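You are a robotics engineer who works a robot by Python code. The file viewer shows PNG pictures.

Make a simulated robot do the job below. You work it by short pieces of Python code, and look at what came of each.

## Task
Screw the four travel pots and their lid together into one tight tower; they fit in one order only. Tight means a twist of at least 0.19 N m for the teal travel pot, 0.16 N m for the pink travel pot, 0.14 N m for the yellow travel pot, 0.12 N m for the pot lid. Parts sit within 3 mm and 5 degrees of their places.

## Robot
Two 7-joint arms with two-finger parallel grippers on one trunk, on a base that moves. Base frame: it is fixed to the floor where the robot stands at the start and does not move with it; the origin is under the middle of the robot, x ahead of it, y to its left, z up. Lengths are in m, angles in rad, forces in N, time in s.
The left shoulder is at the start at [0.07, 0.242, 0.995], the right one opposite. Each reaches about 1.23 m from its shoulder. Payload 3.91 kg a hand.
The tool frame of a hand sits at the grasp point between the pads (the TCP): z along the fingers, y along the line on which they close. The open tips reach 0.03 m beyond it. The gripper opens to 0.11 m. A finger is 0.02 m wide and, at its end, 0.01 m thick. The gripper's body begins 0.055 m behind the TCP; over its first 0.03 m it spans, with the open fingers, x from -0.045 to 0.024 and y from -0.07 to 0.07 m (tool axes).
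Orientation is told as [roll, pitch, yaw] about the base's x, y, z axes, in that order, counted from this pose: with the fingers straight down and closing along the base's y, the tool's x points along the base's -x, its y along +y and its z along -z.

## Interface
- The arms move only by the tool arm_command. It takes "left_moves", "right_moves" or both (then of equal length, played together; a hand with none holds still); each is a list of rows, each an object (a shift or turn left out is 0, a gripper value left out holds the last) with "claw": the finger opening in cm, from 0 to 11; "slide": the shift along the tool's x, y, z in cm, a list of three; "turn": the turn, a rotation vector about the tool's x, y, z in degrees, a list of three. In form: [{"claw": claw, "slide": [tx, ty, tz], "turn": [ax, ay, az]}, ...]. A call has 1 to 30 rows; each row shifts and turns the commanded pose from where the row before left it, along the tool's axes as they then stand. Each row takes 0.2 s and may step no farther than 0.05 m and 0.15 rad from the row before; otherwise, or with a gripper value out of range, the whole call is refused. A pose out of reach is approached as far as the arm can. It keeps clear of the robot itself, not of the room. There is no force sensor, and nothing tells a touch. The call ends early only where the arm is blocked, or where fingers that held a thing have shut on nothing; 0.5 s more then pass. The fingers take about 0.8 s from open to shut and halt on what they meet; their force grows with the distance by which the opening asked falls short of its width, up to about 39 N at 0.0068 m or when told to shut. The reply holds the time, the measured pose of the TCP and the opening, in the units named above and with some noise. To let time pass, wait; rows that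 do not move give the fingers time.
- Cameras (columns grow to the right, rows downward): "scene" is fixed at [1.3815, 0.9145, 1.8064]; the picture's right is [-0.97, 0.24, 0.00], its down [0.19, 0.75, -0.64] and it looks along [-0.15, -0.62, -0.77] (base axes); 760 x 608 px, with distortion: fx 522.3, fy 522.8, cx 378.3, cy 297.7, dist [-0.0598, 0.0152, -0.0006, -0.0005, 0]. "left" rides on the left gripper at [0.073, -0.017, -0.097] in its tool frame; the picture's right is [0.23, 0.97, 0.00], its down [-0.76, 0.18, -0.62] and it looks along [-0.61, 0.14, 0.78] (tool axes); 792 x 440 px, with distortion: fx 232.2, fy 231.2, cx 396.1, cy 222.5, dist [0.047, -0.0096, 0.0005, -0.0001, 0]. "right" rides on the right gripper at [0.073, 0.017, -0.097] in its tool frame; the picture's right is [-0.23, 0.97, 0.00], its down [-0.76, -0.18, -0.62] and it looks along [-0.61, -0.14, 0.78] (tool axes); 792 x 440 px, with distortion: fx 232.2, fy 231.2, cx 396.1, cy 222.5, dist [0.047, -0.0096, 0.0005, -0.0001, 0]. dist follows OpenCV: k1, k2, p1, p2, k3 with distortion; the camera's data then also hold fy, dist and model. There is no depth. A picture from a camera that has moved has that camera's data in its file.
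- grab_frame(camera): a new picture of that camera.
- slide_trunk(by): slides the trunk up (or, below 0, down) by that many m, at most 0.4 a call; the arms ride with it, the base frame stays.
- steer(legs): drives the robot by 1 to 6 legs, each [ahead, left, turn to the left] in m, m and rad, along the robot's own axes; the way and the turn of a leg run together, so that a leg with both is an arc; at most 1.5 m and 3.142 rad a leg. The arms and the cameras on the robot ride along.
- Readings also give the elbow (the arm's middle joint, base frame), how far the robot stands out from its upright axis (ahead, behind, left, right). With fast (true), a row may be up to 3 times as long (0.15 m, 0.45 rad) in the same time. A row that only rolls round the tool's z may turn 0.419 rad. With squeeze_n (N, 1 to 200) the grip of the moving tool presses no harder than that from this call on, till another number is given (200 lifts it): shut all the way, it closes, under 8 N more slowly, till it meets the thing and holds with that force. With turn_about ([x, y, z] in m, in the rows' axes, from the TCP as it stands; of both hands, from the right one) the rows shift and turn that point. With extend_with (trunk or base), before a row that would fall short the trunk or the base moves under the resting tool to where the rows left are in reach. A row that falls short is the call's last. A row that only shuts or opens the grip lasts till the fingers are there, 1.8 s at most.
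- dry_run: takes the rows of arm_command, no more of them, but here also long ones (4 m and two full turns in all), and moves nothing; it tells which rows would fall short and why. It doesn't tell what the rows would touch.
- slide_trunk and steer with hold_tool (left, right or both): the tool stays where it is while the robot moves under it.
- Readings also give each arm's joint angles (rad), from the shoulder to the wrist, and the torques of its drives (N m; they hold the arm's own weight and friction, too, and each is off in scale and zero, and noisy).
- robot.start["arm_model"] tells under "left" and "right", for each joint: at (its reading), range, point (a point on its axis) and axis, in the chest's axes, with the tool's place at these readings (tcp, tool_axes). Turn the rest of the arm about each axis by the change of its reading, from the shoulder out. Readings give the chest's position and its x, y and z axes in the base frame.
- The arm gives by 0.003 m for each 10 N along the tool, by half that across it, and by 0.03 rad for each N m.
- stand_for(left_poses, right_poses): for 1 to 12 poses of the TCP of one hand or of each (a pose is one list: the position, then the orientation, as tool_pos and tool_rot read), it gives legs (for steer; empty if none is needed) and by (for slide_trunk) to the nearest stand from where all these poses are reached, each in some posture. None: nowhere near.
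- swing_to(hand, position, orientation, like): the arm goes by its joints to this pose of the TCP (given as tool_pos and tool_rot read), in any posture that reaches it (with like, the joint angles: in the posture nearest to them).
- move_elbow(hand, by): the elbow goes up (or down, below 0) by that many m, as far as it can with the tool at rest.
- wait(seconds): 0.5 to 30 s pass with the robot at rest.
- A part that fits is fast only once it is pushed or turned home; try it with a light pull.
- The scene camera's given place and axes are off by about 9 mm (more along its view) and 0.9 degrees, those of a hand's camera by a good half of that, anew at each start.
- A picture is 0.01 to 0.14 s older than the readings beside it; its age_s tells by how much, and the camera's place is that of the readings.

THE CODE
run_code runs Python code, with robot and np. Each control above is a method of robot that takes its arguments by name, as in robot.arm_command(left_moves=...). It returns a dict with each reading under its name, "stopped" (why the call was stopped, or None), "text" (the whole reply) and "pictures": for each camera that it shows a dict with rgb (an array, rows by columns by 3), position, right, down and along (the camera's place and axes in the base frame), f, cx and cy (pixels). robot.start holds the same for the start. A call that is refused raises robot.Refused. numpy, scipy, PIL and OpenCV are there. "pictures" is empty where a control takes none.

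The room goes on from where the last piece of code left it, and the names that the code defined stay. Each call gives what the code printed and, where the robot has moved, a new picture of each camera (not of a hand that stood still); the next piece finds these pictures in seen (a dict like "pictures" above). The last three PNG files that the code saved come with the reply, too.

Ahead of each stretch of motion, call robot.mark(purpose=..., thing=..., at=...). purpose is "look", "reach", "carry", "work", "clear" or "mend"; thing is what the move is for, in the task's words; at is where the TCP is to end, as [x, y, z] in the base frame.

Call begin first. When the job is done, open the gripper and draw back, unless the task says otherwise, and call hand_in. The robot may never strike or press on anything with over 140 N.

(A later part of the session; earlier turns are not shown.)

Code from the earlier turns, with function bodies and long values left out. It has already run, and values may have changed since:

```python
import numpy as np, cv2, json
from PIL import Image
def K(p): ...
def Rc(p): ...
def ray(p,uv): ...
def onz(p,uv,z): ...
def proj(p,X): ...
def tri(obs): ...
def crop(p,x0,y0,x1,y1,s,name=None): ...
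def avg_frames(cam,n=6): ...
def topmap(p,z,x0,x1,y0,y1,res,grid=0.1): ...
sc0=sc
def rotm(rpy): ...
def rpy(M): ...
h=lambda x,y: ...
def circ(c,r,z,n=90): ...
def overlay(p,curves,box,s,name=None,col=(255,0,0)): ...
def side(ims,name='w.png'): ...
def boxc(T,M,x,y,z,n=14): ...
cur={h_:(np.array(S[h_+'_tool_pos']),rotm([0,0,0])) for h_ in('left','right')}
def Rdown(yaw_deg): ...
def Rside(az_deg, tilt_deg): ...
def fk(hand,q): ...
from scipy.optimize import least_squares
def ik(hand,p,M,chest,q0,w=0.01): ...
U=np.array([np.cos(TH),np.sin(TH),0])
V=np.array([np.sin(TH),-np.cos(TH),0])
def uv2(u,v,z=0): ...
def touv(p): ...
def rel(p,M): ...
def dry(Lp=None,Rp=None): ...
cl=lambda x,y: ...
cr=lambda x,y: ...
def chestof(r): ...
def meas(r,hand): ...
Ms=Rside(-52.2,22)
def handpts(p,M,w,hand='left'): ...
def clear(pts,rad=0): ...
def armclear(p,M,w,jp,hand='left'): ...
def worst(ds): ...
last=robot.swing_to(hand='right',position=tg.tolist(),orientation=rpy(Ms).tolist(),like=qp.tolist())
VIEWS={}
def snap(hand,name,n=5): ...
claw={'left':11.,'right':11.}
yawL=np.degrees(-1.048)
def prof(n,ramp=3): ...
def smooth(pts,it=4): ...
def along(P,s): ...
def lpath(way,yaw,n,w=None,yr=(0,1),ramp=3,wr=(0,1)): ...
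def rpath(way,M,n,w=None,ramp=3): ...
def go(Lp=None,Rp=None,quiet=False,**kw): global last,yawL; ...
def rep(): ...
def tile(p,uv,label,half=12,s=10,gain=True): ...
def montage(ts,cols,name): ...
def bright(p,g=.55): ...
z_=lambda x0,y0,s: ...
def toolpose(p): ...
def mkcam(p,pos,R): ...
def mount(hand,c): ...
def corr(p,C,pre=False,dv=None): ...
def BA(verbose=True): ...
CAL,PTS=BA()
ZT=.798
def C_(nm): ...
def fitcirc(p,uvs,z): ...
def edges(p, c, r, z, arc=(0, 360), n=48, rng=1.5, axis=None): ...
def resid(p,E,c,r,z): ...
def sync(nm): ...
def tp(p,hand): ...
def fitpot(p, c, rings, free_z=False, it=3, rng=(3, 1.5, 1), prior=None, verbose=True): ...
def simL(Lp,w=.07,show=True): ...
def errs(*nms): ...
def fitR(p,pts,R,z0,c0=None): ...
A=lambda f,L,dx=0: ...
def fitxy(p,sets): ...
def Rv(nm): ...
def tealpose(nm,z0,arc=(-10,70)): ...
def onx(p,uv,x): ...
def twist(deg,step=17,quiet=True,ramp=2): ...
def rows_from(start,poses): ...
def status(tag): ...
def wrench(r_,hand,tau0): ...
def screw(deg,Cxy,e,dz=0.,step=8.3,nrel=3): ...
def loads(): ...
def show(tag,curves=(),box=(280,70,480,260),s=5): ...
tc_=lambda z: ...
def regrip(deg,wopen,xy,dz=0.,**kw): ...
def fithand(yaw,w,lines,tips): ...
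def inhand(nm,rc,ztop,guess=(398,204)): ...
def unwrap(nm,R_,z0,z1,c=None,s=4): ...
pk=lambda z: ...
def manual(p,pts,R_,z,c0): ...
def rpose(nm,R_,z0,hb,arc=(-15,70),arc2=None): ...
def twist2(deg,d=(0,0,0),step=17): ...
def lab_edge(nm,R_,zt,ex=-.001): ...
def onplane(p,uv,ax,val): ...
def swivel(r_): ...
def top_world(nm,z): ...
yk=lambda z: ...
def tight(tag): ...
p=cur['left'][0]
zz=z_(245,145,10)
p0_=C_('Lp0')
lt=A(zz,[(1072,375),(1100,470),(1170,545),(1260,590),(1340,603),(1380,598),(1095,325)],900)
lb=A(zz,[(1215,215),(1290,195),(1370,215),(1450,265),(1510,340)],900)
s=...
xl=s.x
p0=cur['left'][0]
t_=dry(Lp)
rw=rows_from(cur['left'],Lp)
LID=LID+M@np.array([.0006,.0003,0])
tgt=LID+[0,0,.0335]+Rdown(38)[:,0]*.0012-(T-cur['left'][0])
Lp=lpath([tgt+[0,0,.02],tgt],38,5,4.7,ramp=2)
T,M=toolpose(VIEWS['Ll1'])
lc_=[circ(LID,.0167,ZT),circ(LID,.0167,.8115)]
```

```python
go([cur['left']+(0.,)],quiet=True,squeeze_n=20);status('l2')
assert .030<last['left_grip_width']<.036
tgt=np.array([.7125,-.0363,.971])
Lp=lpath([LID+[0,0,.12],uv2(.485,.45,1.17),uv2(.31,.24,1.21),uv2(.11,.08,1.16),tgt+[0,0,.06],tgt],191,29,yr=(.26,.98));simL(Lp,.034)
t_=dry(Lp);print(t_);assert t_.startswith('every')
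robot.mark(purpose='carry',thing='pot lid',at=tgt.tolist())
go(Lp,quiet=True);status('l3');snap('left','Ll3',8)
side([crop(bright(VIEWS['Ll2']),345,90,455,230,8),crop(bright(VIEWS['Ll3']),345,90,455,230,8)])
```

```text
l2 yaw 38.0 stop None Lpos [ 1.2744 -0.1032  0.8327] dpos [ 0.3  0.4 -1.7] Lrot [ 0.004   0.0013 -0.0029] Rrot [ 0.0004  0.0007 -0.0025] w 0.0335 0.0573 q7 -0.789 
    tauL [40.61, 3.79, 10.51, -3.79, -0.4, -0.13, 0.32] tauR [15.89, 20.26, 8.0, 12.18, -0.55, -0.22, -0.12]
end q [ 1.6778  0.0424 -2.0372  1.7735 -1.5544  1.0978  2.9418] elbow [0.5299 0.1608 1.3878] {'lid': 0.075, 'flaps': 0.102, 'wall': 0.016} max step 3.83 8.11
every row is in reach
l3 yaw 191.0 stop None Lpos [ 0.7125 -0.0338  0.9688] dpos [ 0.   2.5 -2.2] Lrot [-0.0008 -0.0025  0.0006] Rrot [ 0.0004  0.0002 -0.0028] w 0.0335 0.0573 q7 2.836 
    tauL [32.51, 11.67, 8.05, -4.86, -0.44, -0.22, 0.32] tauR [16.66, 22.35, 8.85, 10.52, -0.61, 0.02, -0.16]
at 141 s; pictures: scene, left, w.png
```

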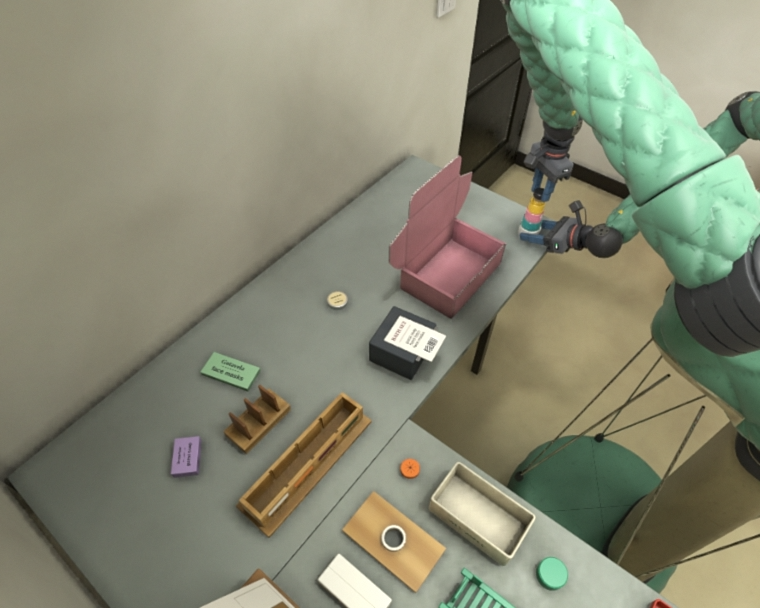

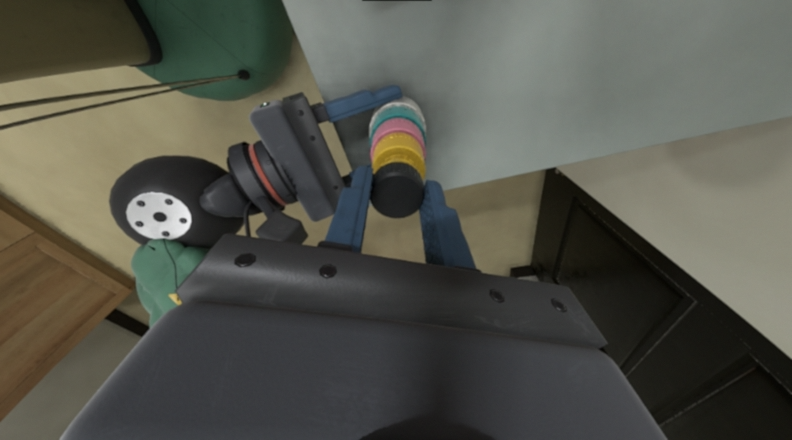

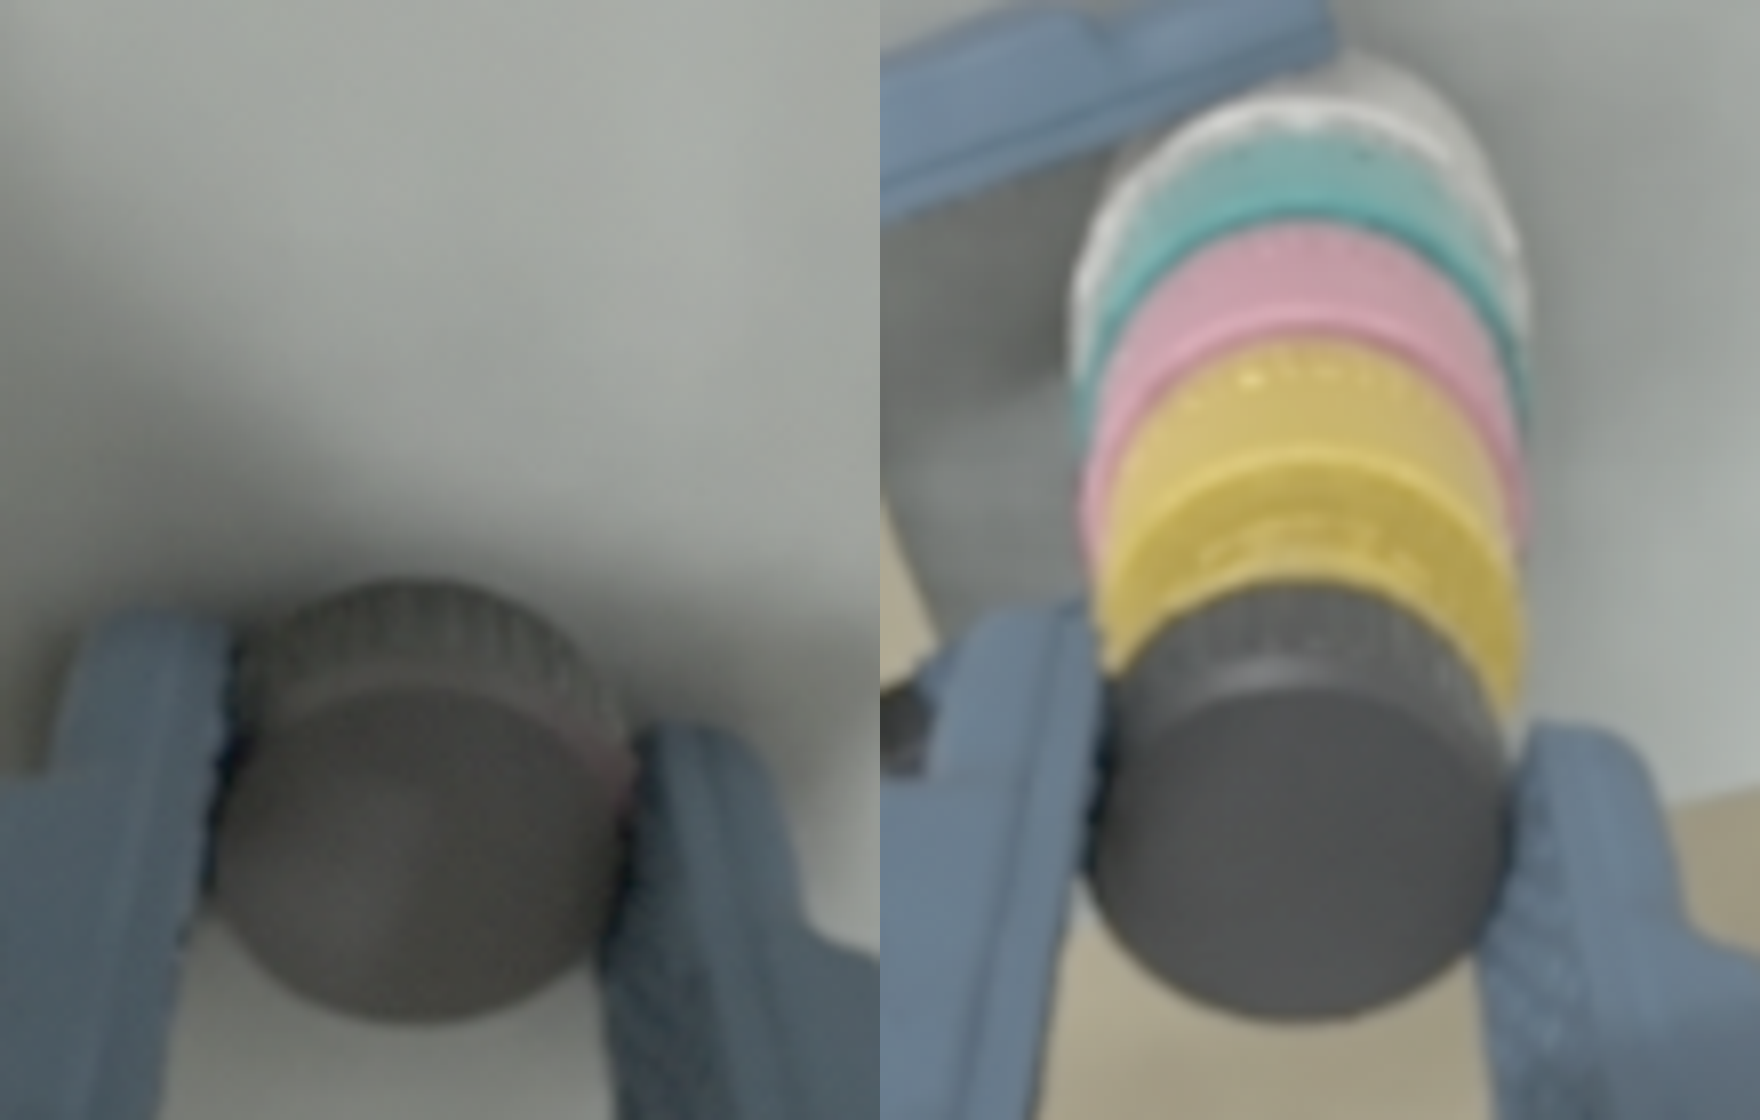

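```python
z8=z_(345,90,8);pl=C_('Ll3');T,M=toolpose(VIEWS['Ll3'])
ysh=A(z8,[(1096,620),(1130,525),(1210,460),(1312,440),(1410,462),(1490,535),(1528,650)],880)
psh=A(z8,[(1080,510),(1115,400),(1200,325),(1307,300),(1410,325),(1495,405),(1532,520)],880)
lb=A(z8,[(1120,680),(1170,620),(1230,588),(1295,577),(1370,590),(1440,635),(1490,710)],880)
lt=A(z8,[(1088,880),(1130,955),(1200,1006),(1295,1026),(1380,1008),(1455,960),(1495,890)],880)
for n,pts,R_,z in(('pink sh',psh,.023,.8862),('yellow sh',ysh,.020,.9147),('lid base',lb,.0168,T[2]-.034),('lid top',lt,.0166,T[2]-.0205)):
    a,e_=manual(pl,pts,R_,z,T);print(n,touv(a),e_)
print(touv(T))
s=least_squares(lambda x:np.r_[resid(pl,lb,x,.017,x[2]),resid(pl,lt,x,.0166,x[3])],np.r_[T[:2],T[2]-.034,T[2]-.02],x_scale=.001);print(touv([*s.x[:2],0]),T[2]-s.x[2:])
sc5=avg_frames('scene',8);crop(sc5,515,175,565,240,14,'s.png')
```

```text
pink sh [0.0917 0.0776 0.    ] 0.66
yellow sh [0.0917 0.0778 0.    ] 0.52
lid base [0.0917 0.0766 0.    ] 0.44
lid top [0.0916 0.0762 0.    ] 0.48
[0.0929 0.0769 0.9688]
[0.0896 0.0759 0.    ] [0.0385 0.023 ]
at 141 s; pictures: s.png
```

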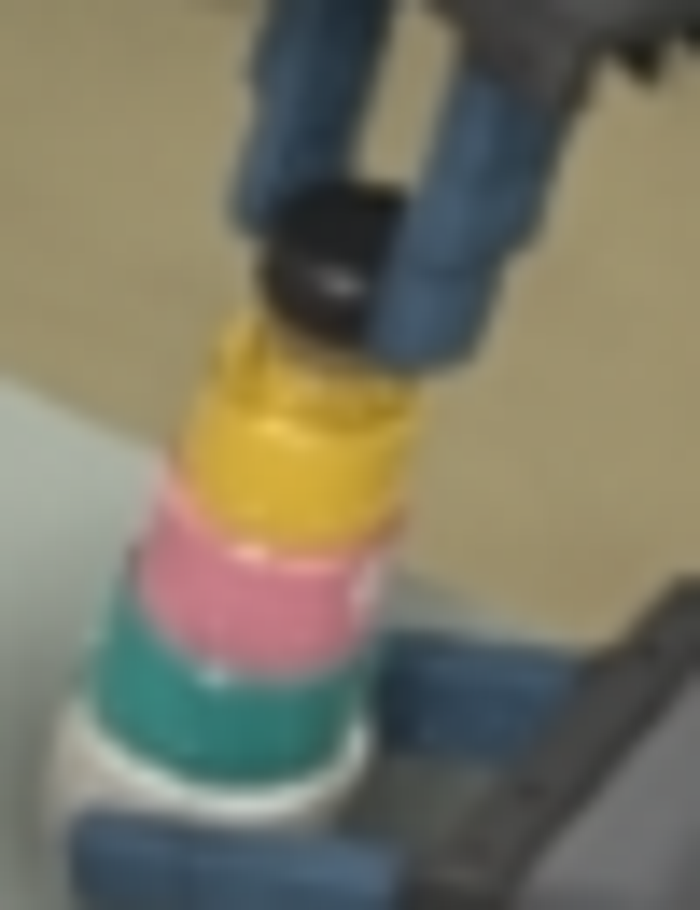

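```python
d=.0003*U+.0012*V;p0=cur['left'][0]
Lp=[(p0+d*a+[0,0,-z],cur['left'][1]) for a,z in((.6,.001),(1,.0035),(1,.007),(1,.011),(1,.0145),(1,.0162))]
robot.mark(purpose='carry',thing='pot lid',at=Lp[-1][0].tolist())
go(Lp,quiet=True);status('l4');loads()
def lidview(nm):
    pl=C_(nm);T,M=toolpose(VIEWS[nm]);c=T+M@np.array([-.0013,0,.034])
    return overlay(bright(pl),[circ(c,.0168,c[2]),circ(c,.0166,c[2]+.0135),circ(c,.020,.9147),circ(c,.023,.8862)],(345,90,455,230),7)
sc5=avg_frames('scene',8);side([lidview('Ll4'),crop(sc5,515,175,565,240,14)])
```

```text
l4 yaw 191.0 stop None Lpos [ 0.7126 -0.0356  0.954 ] dpos [-0.9  1.4 -0.8] Lrot [ 0.0019 -0.0025  0.0014] Rrot [-0.0003 -0.0004 -0.0018] w 0.0335 0.0573 q7 2.866 
    tauL [32.18, 11.88, 7.57, -5.42, -0.51, 0.28, 0.29] tauR [17.47, 22.76, 8.73, 10.82, -0.35, -0.33, -0.05]
    right exerts [-0.03 -1.27 -0.09  0.18 -0.01 -0.15]
at 143 s; pictures: scene, left, w.png
```

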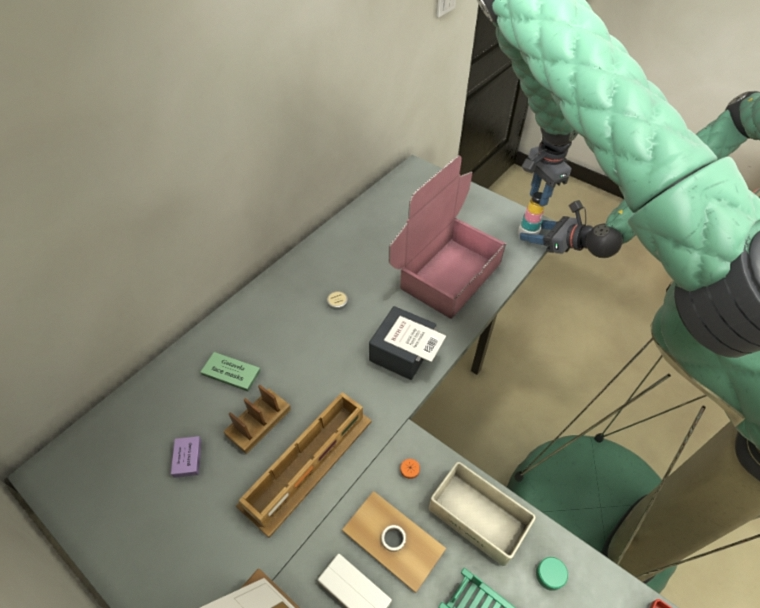

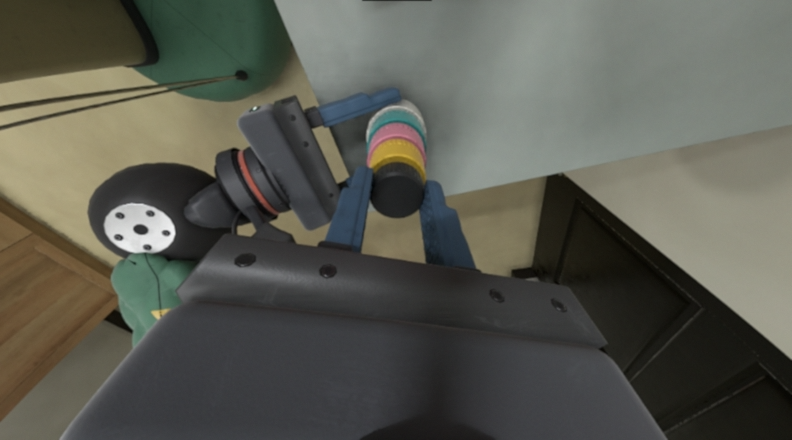

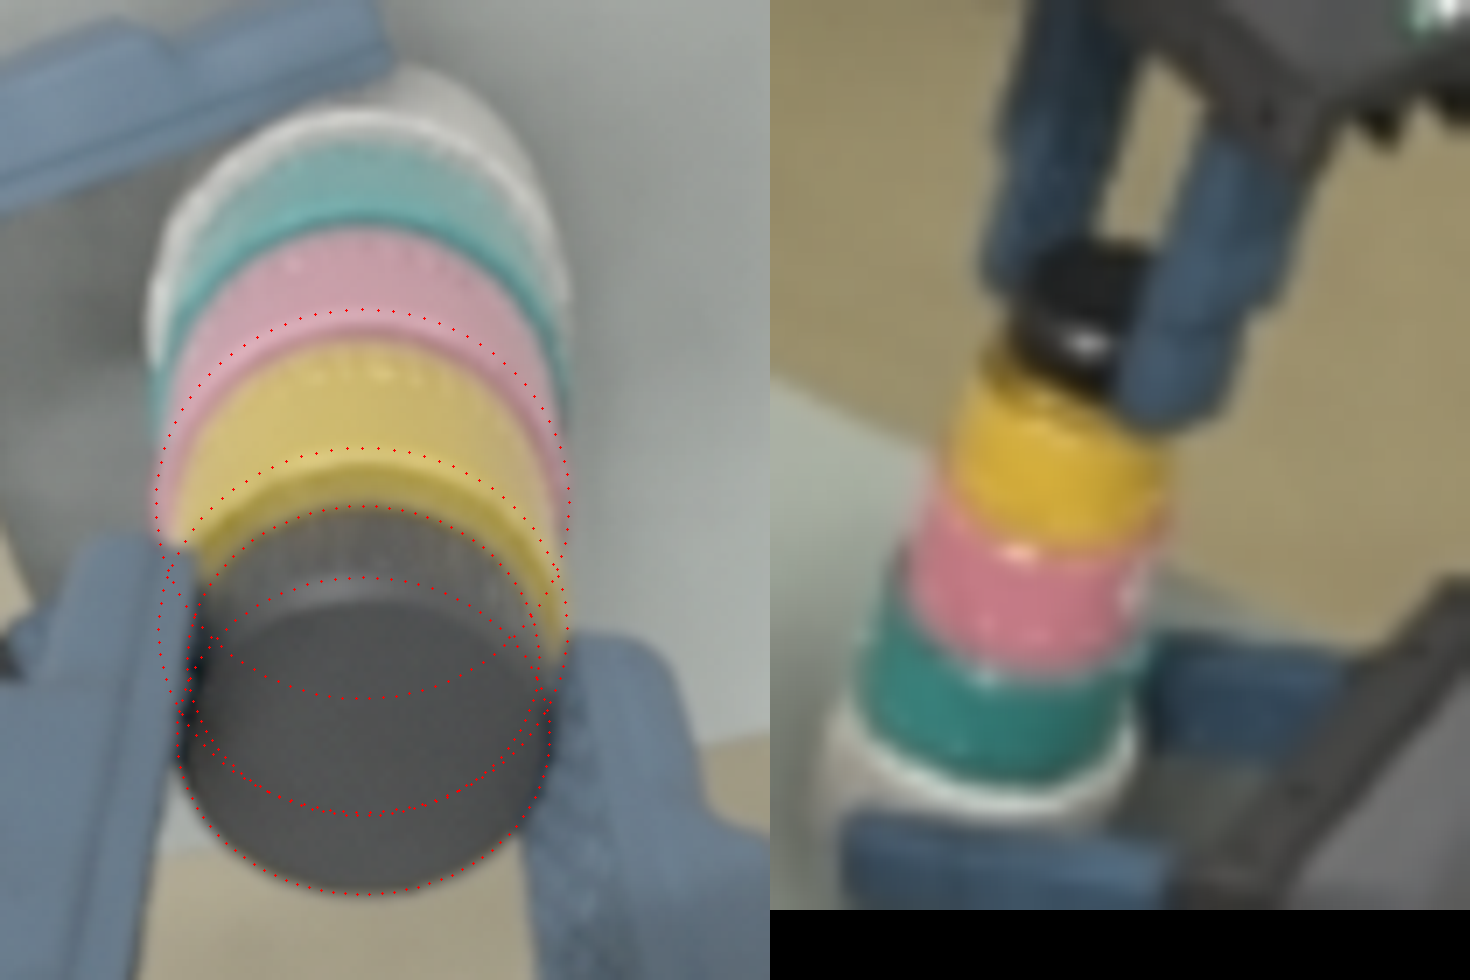

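```python
robot.mark(purpose='work',thing='pot lid',at=cur['left'][0].tolist())
twist2(210,(-.0003,0,-.0015));status('l5');loads();ims=[lidview('Ll5')]
dzv=toolpose(VIEWS['Ll5'])[0][2]-toolpose(VIEWS['Ll4'])[0][2];print('advance',dzv)
if dzv<-.0008 and not last['stopped'] and not tight('l5'):
    twist2(124,(0,0,-.001));status('l6');loads();ims.append(lidview('Ll6'))
sc5=avg_frames('scene',8);side(ims+[crop(sc5,515,175,565,240,9)])
```

```text
l5 yaw -19.0 stop None Lpos [ 0.7112 -0.0367  0.9515] dpos [-2.   0.3 -1.8] Lrot [ 0.0031  0.0041 -0.0003] Rrot [-0.0007 -0.0012 -0.0031] w 0.0335 0.0573 q7 -0.707 
    tauL [33.61, 5.42, 11.85, -2.16, -0.64, -0.28, 0.33] tauR [17.45, 20.93, 8.42, 10.29, -0.41, -0.15, -0.24]
    right exerts [ 2.6  -1.28 -1.87 -0.04  0.11 -0.27]
advance -0.0024977340291497674
l6 yaw -143.0 stop None Lpos [ 0.712  -0.0348  0.95  ] dpos [-1.2  2.3 -2.3] Lrot [-0.0013 -0.0038 -0.0051] Rrot [-0.0013 -0.0006 -0.0034] w 0.0335 0.0573 q7 -2.868 
    tauL [32.68, 4.52, 11.29, -1.72, -0.45, -0.12, 0.59] tauR [17.18, 20.06, 8.57, 10.8, -0.43, 0.22, -0.16]
    right exerts [ 3.9  -0.77 -2.17  0.04  0.04 -0.2 ]
at 148 s; pictures: scene, left, w.png
```

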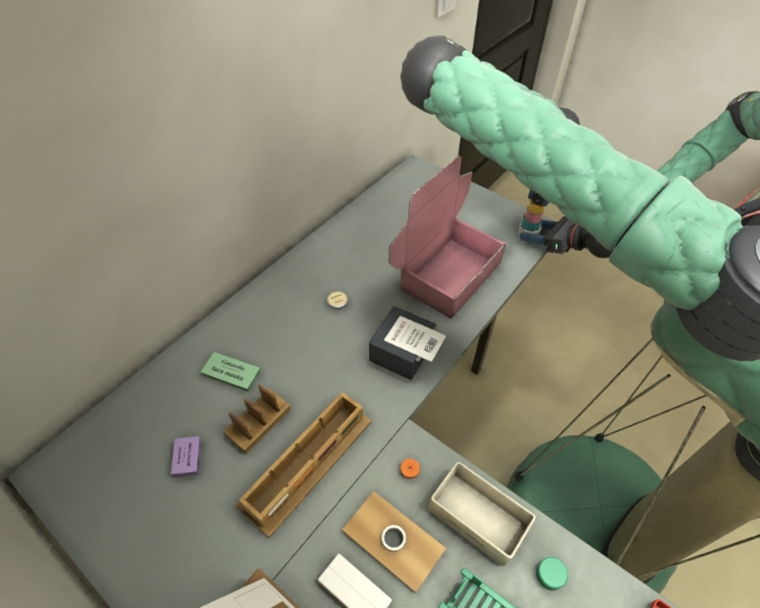

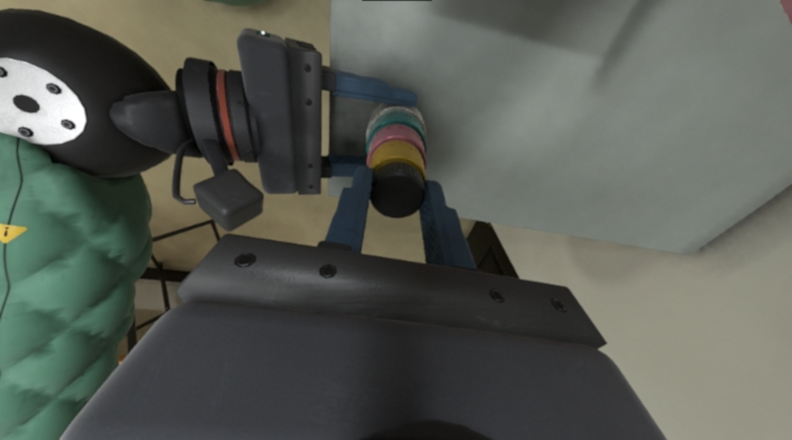

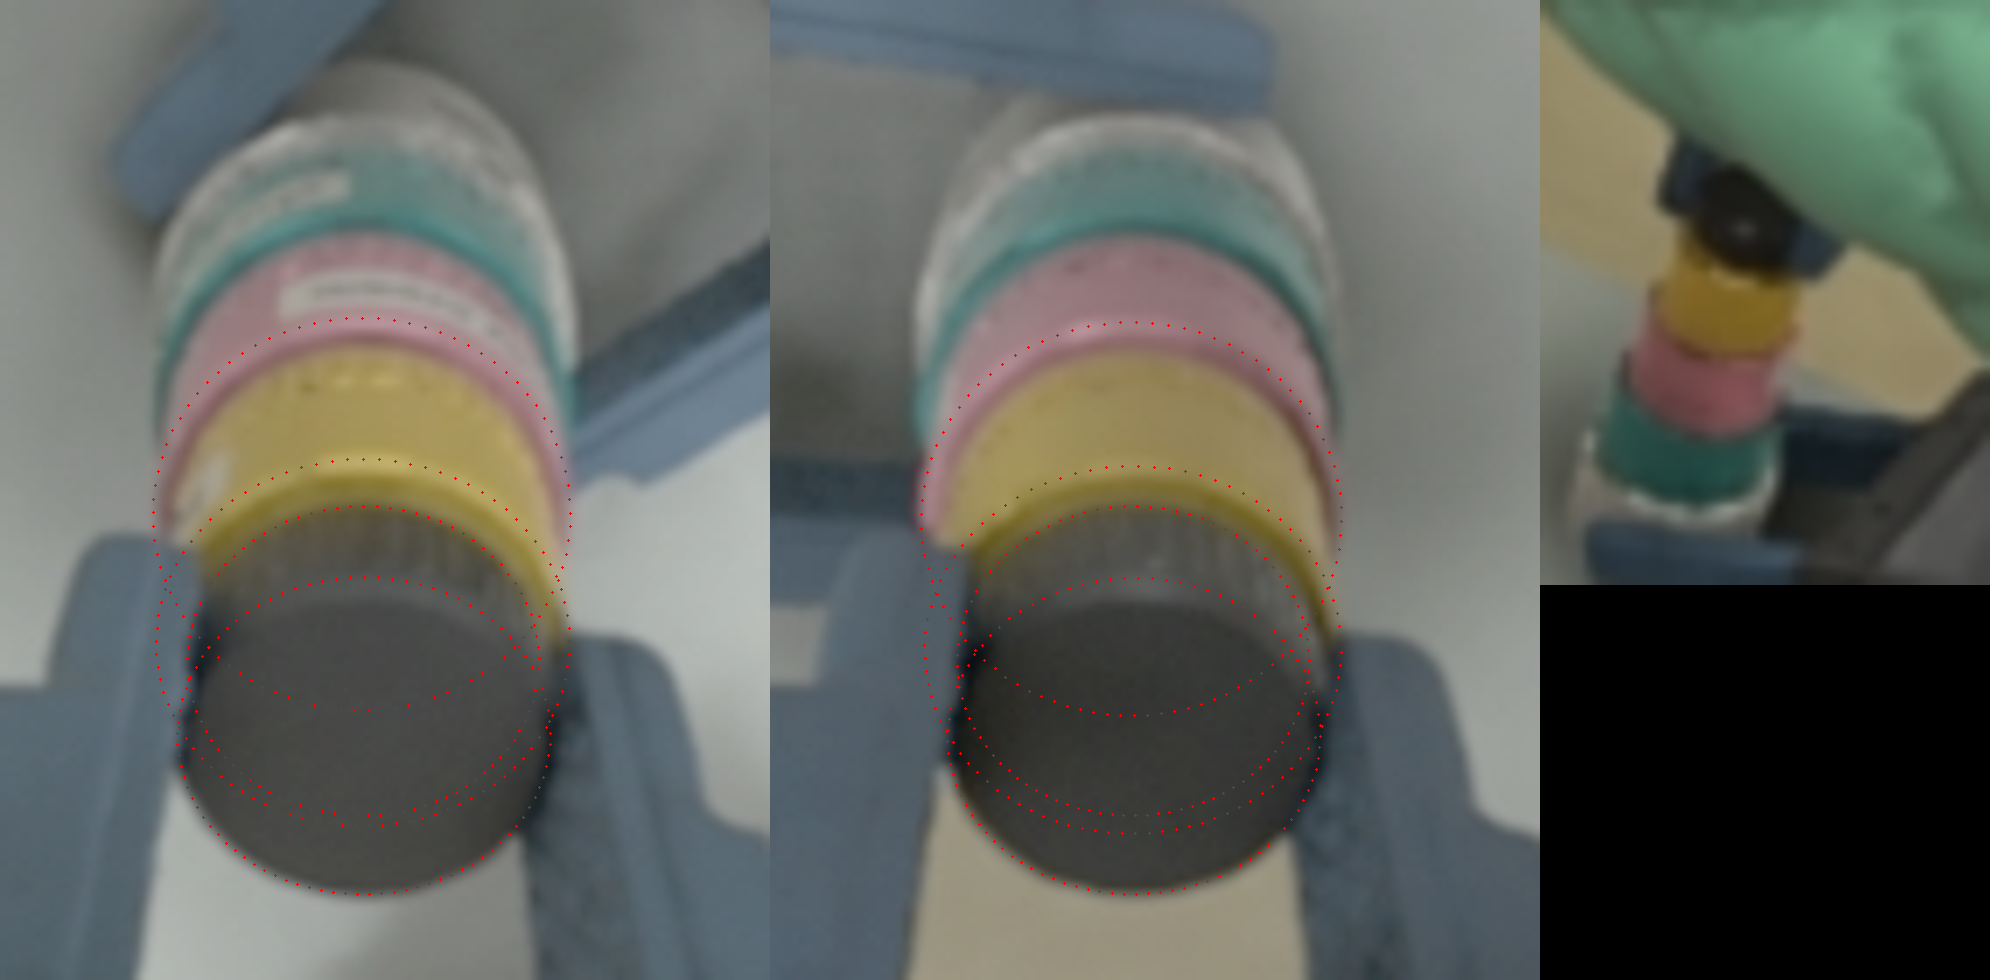

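```python
regrip(245,4.4,cur['left'][0][:2]+[.0004,0],squeeze_n=22);status('l7');loads();ims=[lidview('Ll7')]
assert .031<last['left_grip_width']<.036
for i,deg in enumerate((180,42,25)):
    twist2(deg,(0,0,-.0013 if i==0 else -.0001),step=16 if i==0 else 8);tag='l%d'%(8+i);status(tag);loads()
    if tight(tag) or last['stopped']: break
sc5=avg_frames('scene',8);side(ims+[lidview('L'+tag),crop(sc5,515,175,565,240,9)])
```

```text
l7 yaw 102.0 stop None Lpos [ 0.7127 -0.0357  0.9508] dpos [-0.9  1.4 -1.5] Lrot [0.0028 0.0006 0.0034] Rrot [-0.0022  0.0009 -0.0025] w 0.0335 0.0573 q7 1.395 
    tauL [33.63, 7.13, 9.88, -2.26, -0.36, 0.26, 0.37] tauR [16.67, 22.53, 8.74, 10.27, -0.42, -0.19, -0.3]
    right exerts [ 0.32 -1.69 -1.07  0.04  0.09  0.06]
l8 yaw -78.0 stop None Lpos [ 0.7131 -0.036   0.9494] dpos [-0.5  1.1 -1.6] Lrot [ 0.0027  0.0029 -0.0032] Rrot [ 0.0031 -0.0019 -0.0035] w 0.0334 0.0573 q7 -1.742 
    tauL [34.14, 6.87, 11.57, -3.06, -0.68, 0.32, 0.36] tauR [16.69, 23.41, 7.63, 9.58, -0.56, -0.23, -0.34]
    right exerts [-1.63 -2.   -1.54 -0.09 -0.08  0.37]
l9 yaw -120.0 stop None Lpos [ 0.7124 -0.0362  0.9486] dpos [-1.2  0.8 -2.3] Lrot [ 0.0054 -0.0029  0.0012] Rrot [-0.002   0.0012 -0.0088] w 0.0335 0.0573 q7 -2.466 
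    tauL [34.74, 4.97, 11.83, -0.98, -0.49, 0.15, 0.14] tauR [16.69, 21.45, 7.42, 12.24, -0.67, 0.42, -0.26]
    right exerts [-0.16  1.33  0.17  0.09 -0.06  0.39]
l10 yaw -145.0 stop None Lpos [ 0.7129 -0.0341  0.9484] dpos [-0.7  3.  -2.4] Lrot [ 0.0046 -0.0052 -0.001 ] Rrot [-0.0002 -0.0022 -0.0081] w 0.0333 0.0573 q7 -2.906 
    tauL [34.14, 6.81, 11.57, -2.09, -0.63, -0.42, 0.28] tauR [15.33, 20.47, 8.2, 11.62, -0.56, 0.47, -0.24]
    right exerts [ 2.05  0.91 -1.49  0.02 -0.03  0.14]
at 159 s; pictures: scene, w.png
```

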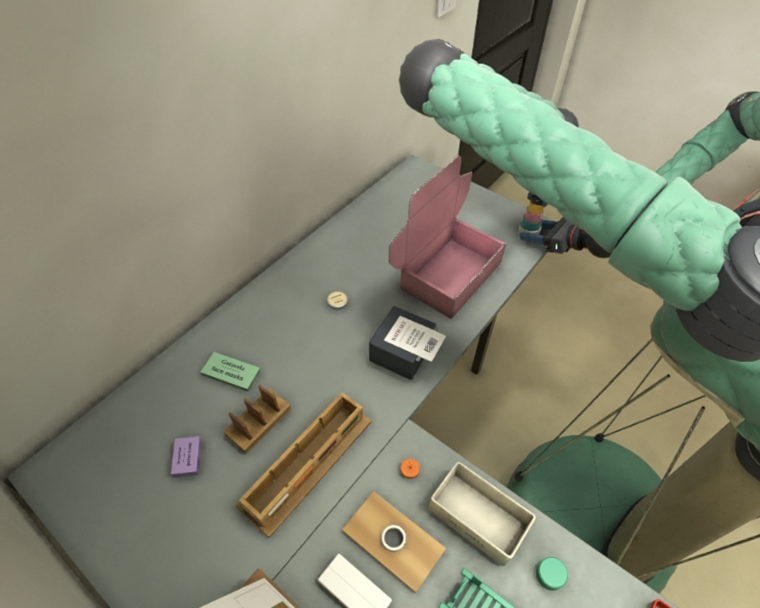

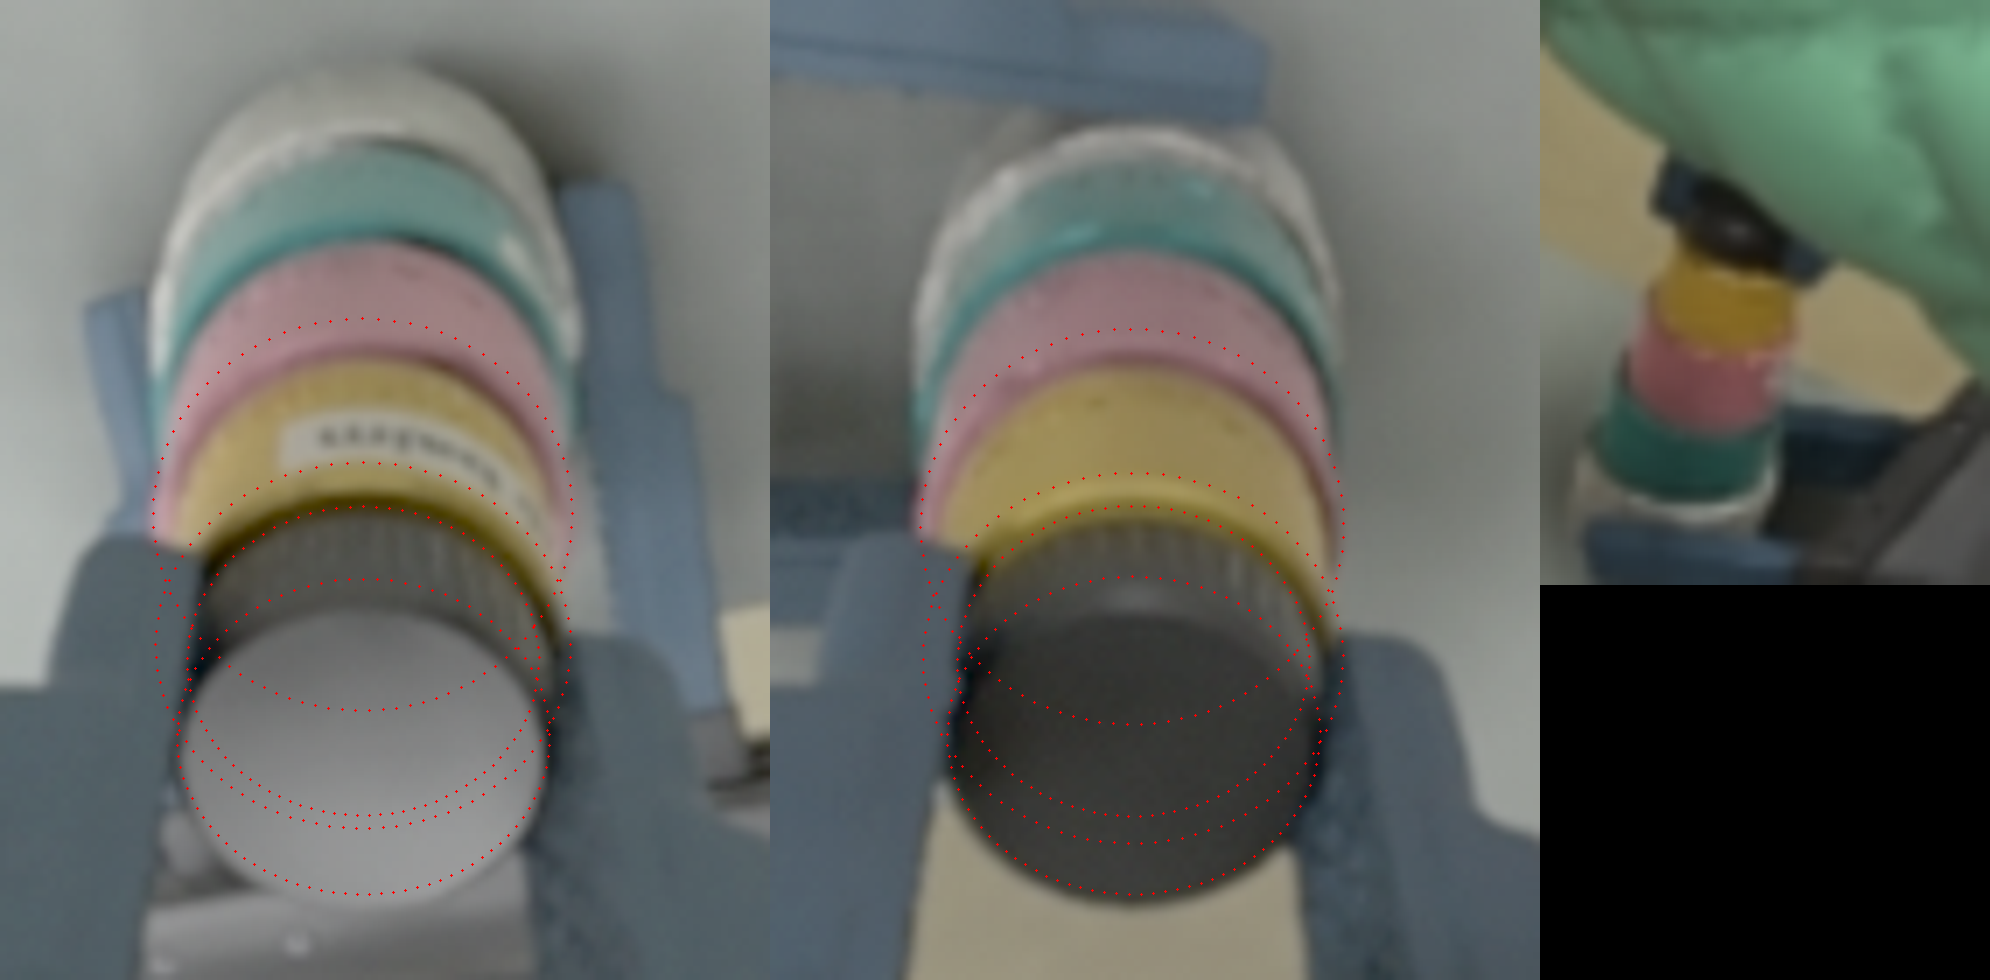

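```python
snap('left','Ll10',12)
def unwrapL(nm,R_,z0,z1,ex,s=6):
    cam=mkcam(VIEWS[nm],*mount('left',CAL['left']));t=np.radians(np.arange(-70,50,1/s));zs=np.arange(z1,z0,-R_*np.radians(1/s))
    Tt,Z=np.meshgrid(t,zs);uv=proj(cam,np.stack([ex+R_*np.cos(Tt),R_*np.sin(Tt),Z],-1).reshape(-1,3)).reshape(*Z.shape,2).astype(np.float32)
    im=cv2.remap(cam['rgb'].astype(np.float32),uv[...,0],uv[...,1],cv2.INTER_CUBIC);m=np.median(im[len(zs)//2]);im=np.ascontiguousarray(np.clip(110+(im/m-1)*250,0,255).astype(np.uint8))
    for k in range(0,120,10): cv2.line(im,(k*s,0),(k*s,8),(255,0,0),1)
    cv2.putText(im,nm,(3,25),0,.5,(0,0,255),1);return Image.fromarray(im)
montage([unwrapL(n,.0168,.020,.038,-.0024) for n in('Ll7','Ll8','Ll9','Ll10')],1,'l.png')
side([crop(bright(VIEWS[n],.7),220,0,460,260,3) for n in('Rl0','Rl10')],'r.png')
```

```text
at 159 s; pictures: l.png, r.png
```

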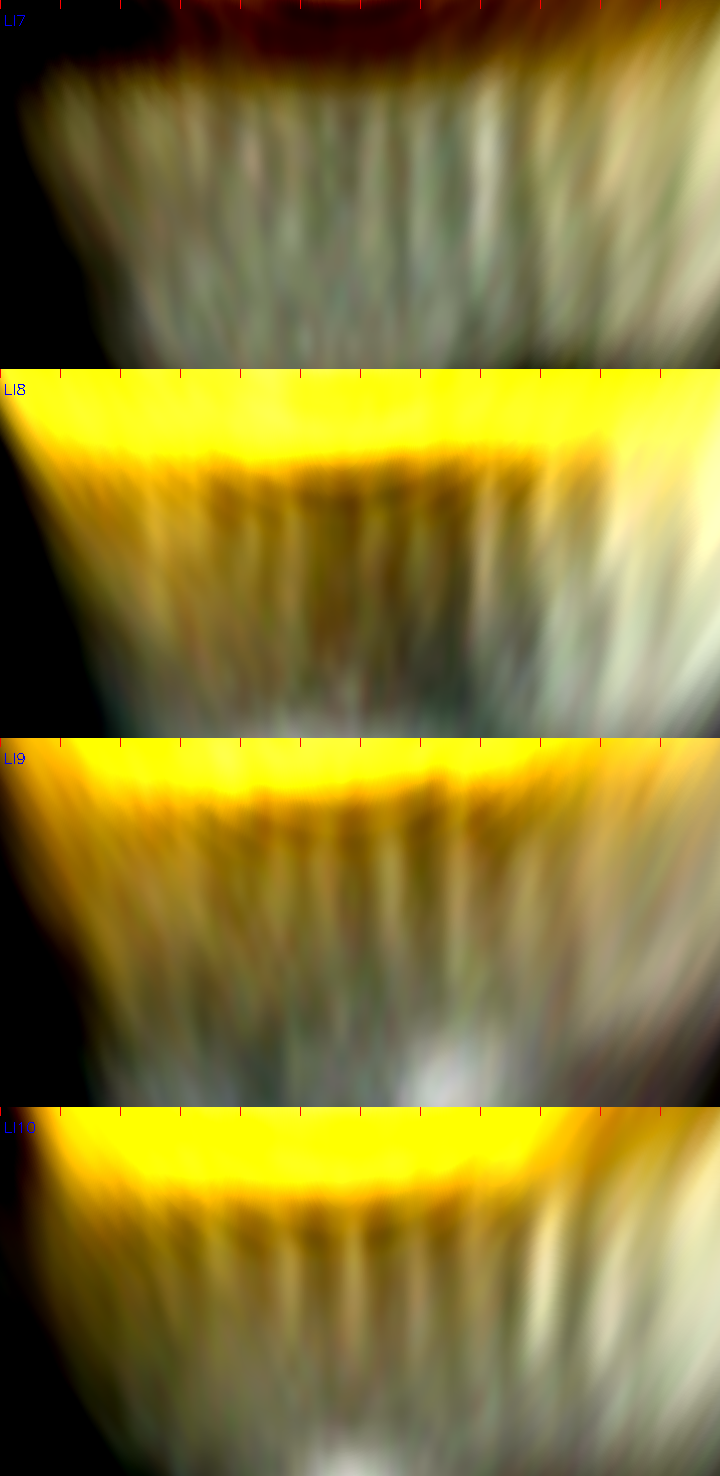

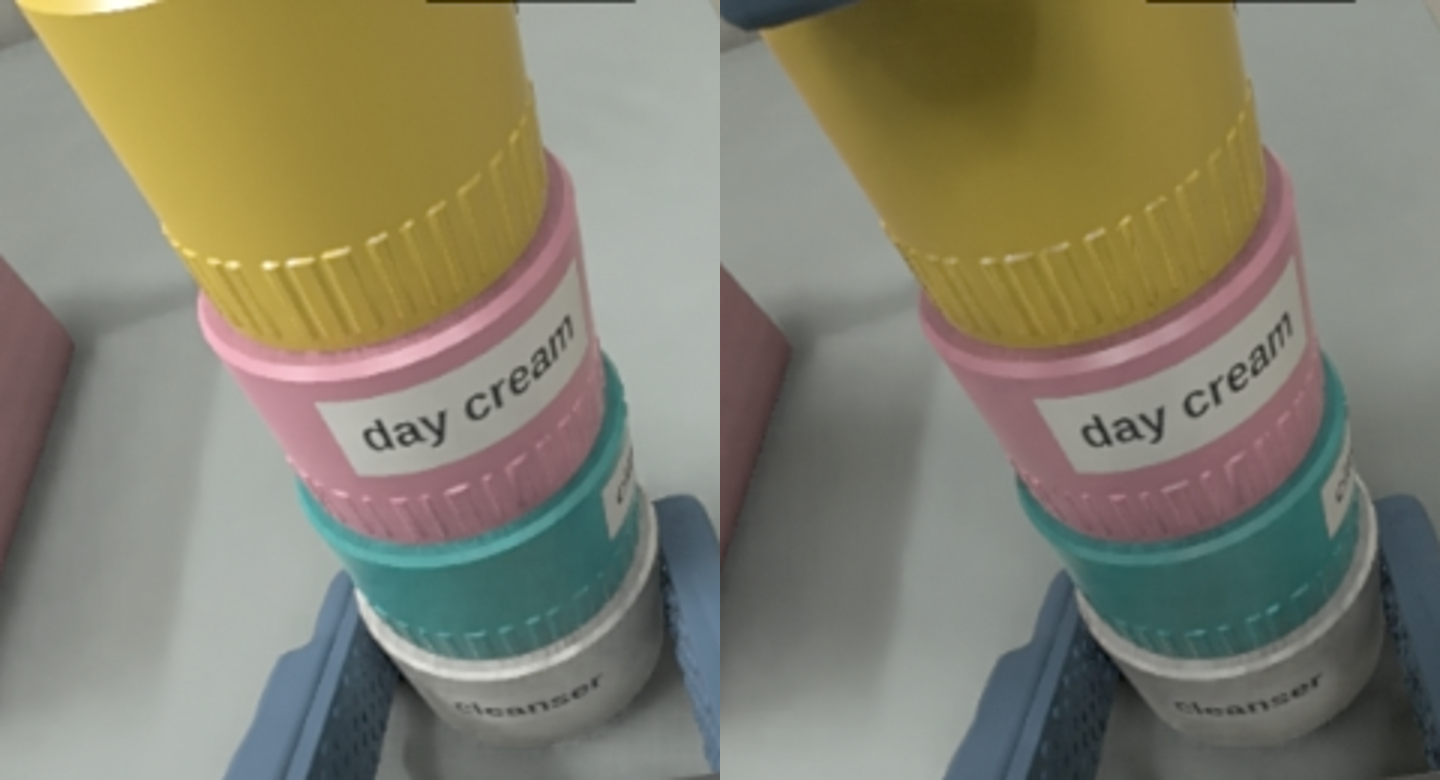

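```python
p=cur['left'][0]
Lp=[(p,Rdown(yawL-a),0.) for a in(.5,1.5,2.5,3.5)]
go(Lp,quiet=True,squeeze_n=31);status('l11');loads();snap('left','Ll11',12)
montage([unwrapL(n,.0168,.020,.038,-.0024) for n in('Ll10','Ll11')],1,'l.png')
```

```text
l11 yaw -148.5 stop None Lpos [ 0.7139 -0.0359  0.9483] dpos [ 0.3  1.2 -2.5] Lrot [ 0.0023 -0.0019  0.0158] Rrot [-0.0025 -0.0016 -0.0161] w 0.0332 0.0573 q7 -2.948 
    tauL [34.19, 5.29, 11.92, -1.27, -0.58, -0.18, -0.16] tauR [16.0, 19.83, 8.27, 10.63, -0.91, 0.02, -0.42]
    right exerts [ 2.72  0.19 -1.66 -0.38  0.02 -0.11]
at 160 s; pictures: scene, l.png
```

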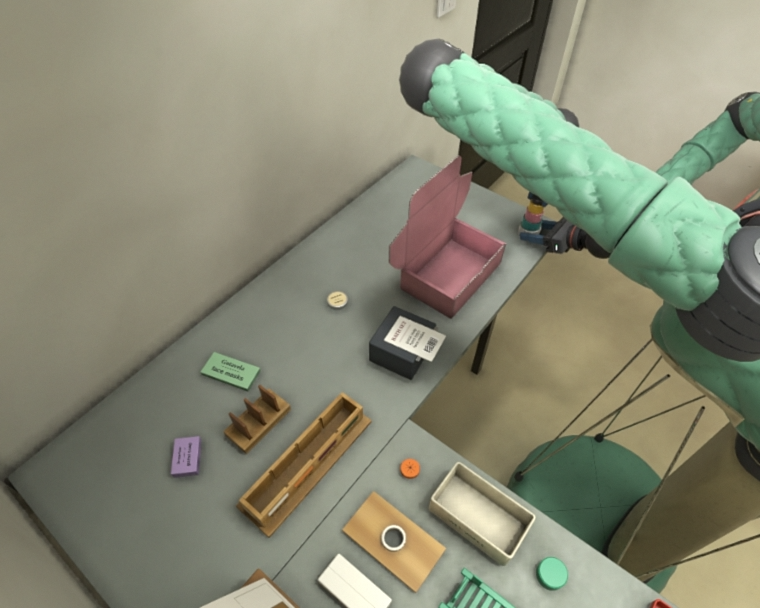

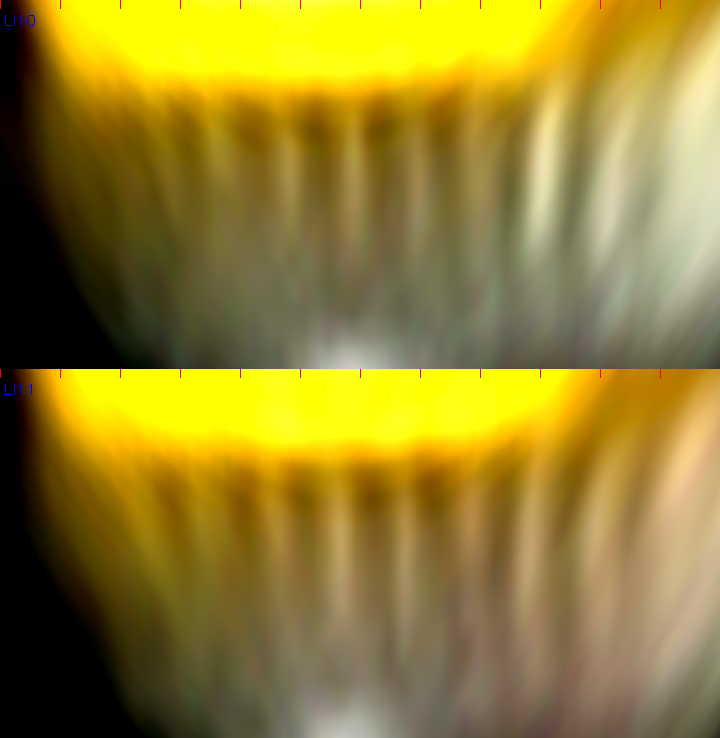

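```python
p0=cur['left'][0];claw['left']=5.5
Lp=lpath([p0+[0,0,.08],uv2(.23,0.0,1.06)],yawL,13)
pr0=cur['right'][0];claw['right']=8.2
Rp=[(pr0,Ms,8.2)]*4+rpath([pr0-.045*V+[0,0,.006],pr0-.10*V+[0,0,.03]],Ms,9)
t_=dry(Lp,Rp);print(t_);assert t_.startswith('every')
robot.mark(purpose='clear',thing='pot lid',at=Lp[-1][0].tolist())
go([cur['left']+(5.5,)],quiet=True);print(last['left_grip_width'])
robot.mark(purpose='clear',thing='tower of travel pots',at=Rp[-1][0].tolist())
go(Lp,Rp);status('f');sc6=avg_frames('scene',8)
crop(bright(VIEWS['Rf'],.8),270,0,500,200,5,'r.png');crop(bright(VIEWS['Lf'],.8),380,140,620,320,5,'l.png')
side([Image.fromarray(sc0['rgb']),Image.fromarray(sc6['rgb'])],'s.png')
```

```text
every row is in reach
0.0551
t 164.1 stopped None {"left joints allow a turn about the tool's z of": [0.175, -5.76], "right joints allow a turn about the tool's z of": [6.283, -1.92]}
  left [0.7732 0.1122 1.0579] err mm [-0.5  1.2 -2.1] rot err [ 0.0036 -0.0001 -0.0032] w 0.0551
    q [1.901, 0.244, -2.075, 2.208, -1.552, 1.051, -2.812] tau [30.8, 4.64, 11.16, -1.25, -0.43, -0.18, 0.32] elbow uv [0.6416 0.143  1.4986]
  right [0.6422 0.0619 0.8532] err mm [1.1 0.2 0.5] rot err [-0.001  -0.0022 -0.0027] w 0.0818
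    q [0.74, 1.084, -1.857, 2.347, -0.75, -1.29, -1.302] tau [14.98, 24.47, 6.71, 13.19, -1.19, -0.17, -0.18] elbow uv [-0.3484 -0.3223  1.127 ]
f yaw -148.5 stop None Lpos [0.7724 0.1122 1.0591] dpos [-1.3  1.2 -0.9] Lrot [ 0.0042 -0.0012 -0.0025] Rrot [ 0.0004 -0.0017 -0.0036] w 0.0551 0.0818 q7 -2.812 
    tauL [30.8, 4.64, 11.16, -1.25, -0.43, -0.18, 0.32] tauR [14.98, 24.47, 6.71, 13.19, -1.19, -0.17, -0.18]
at 164 s; pictures: scene, right, left, r.png, l.png, s.png
```

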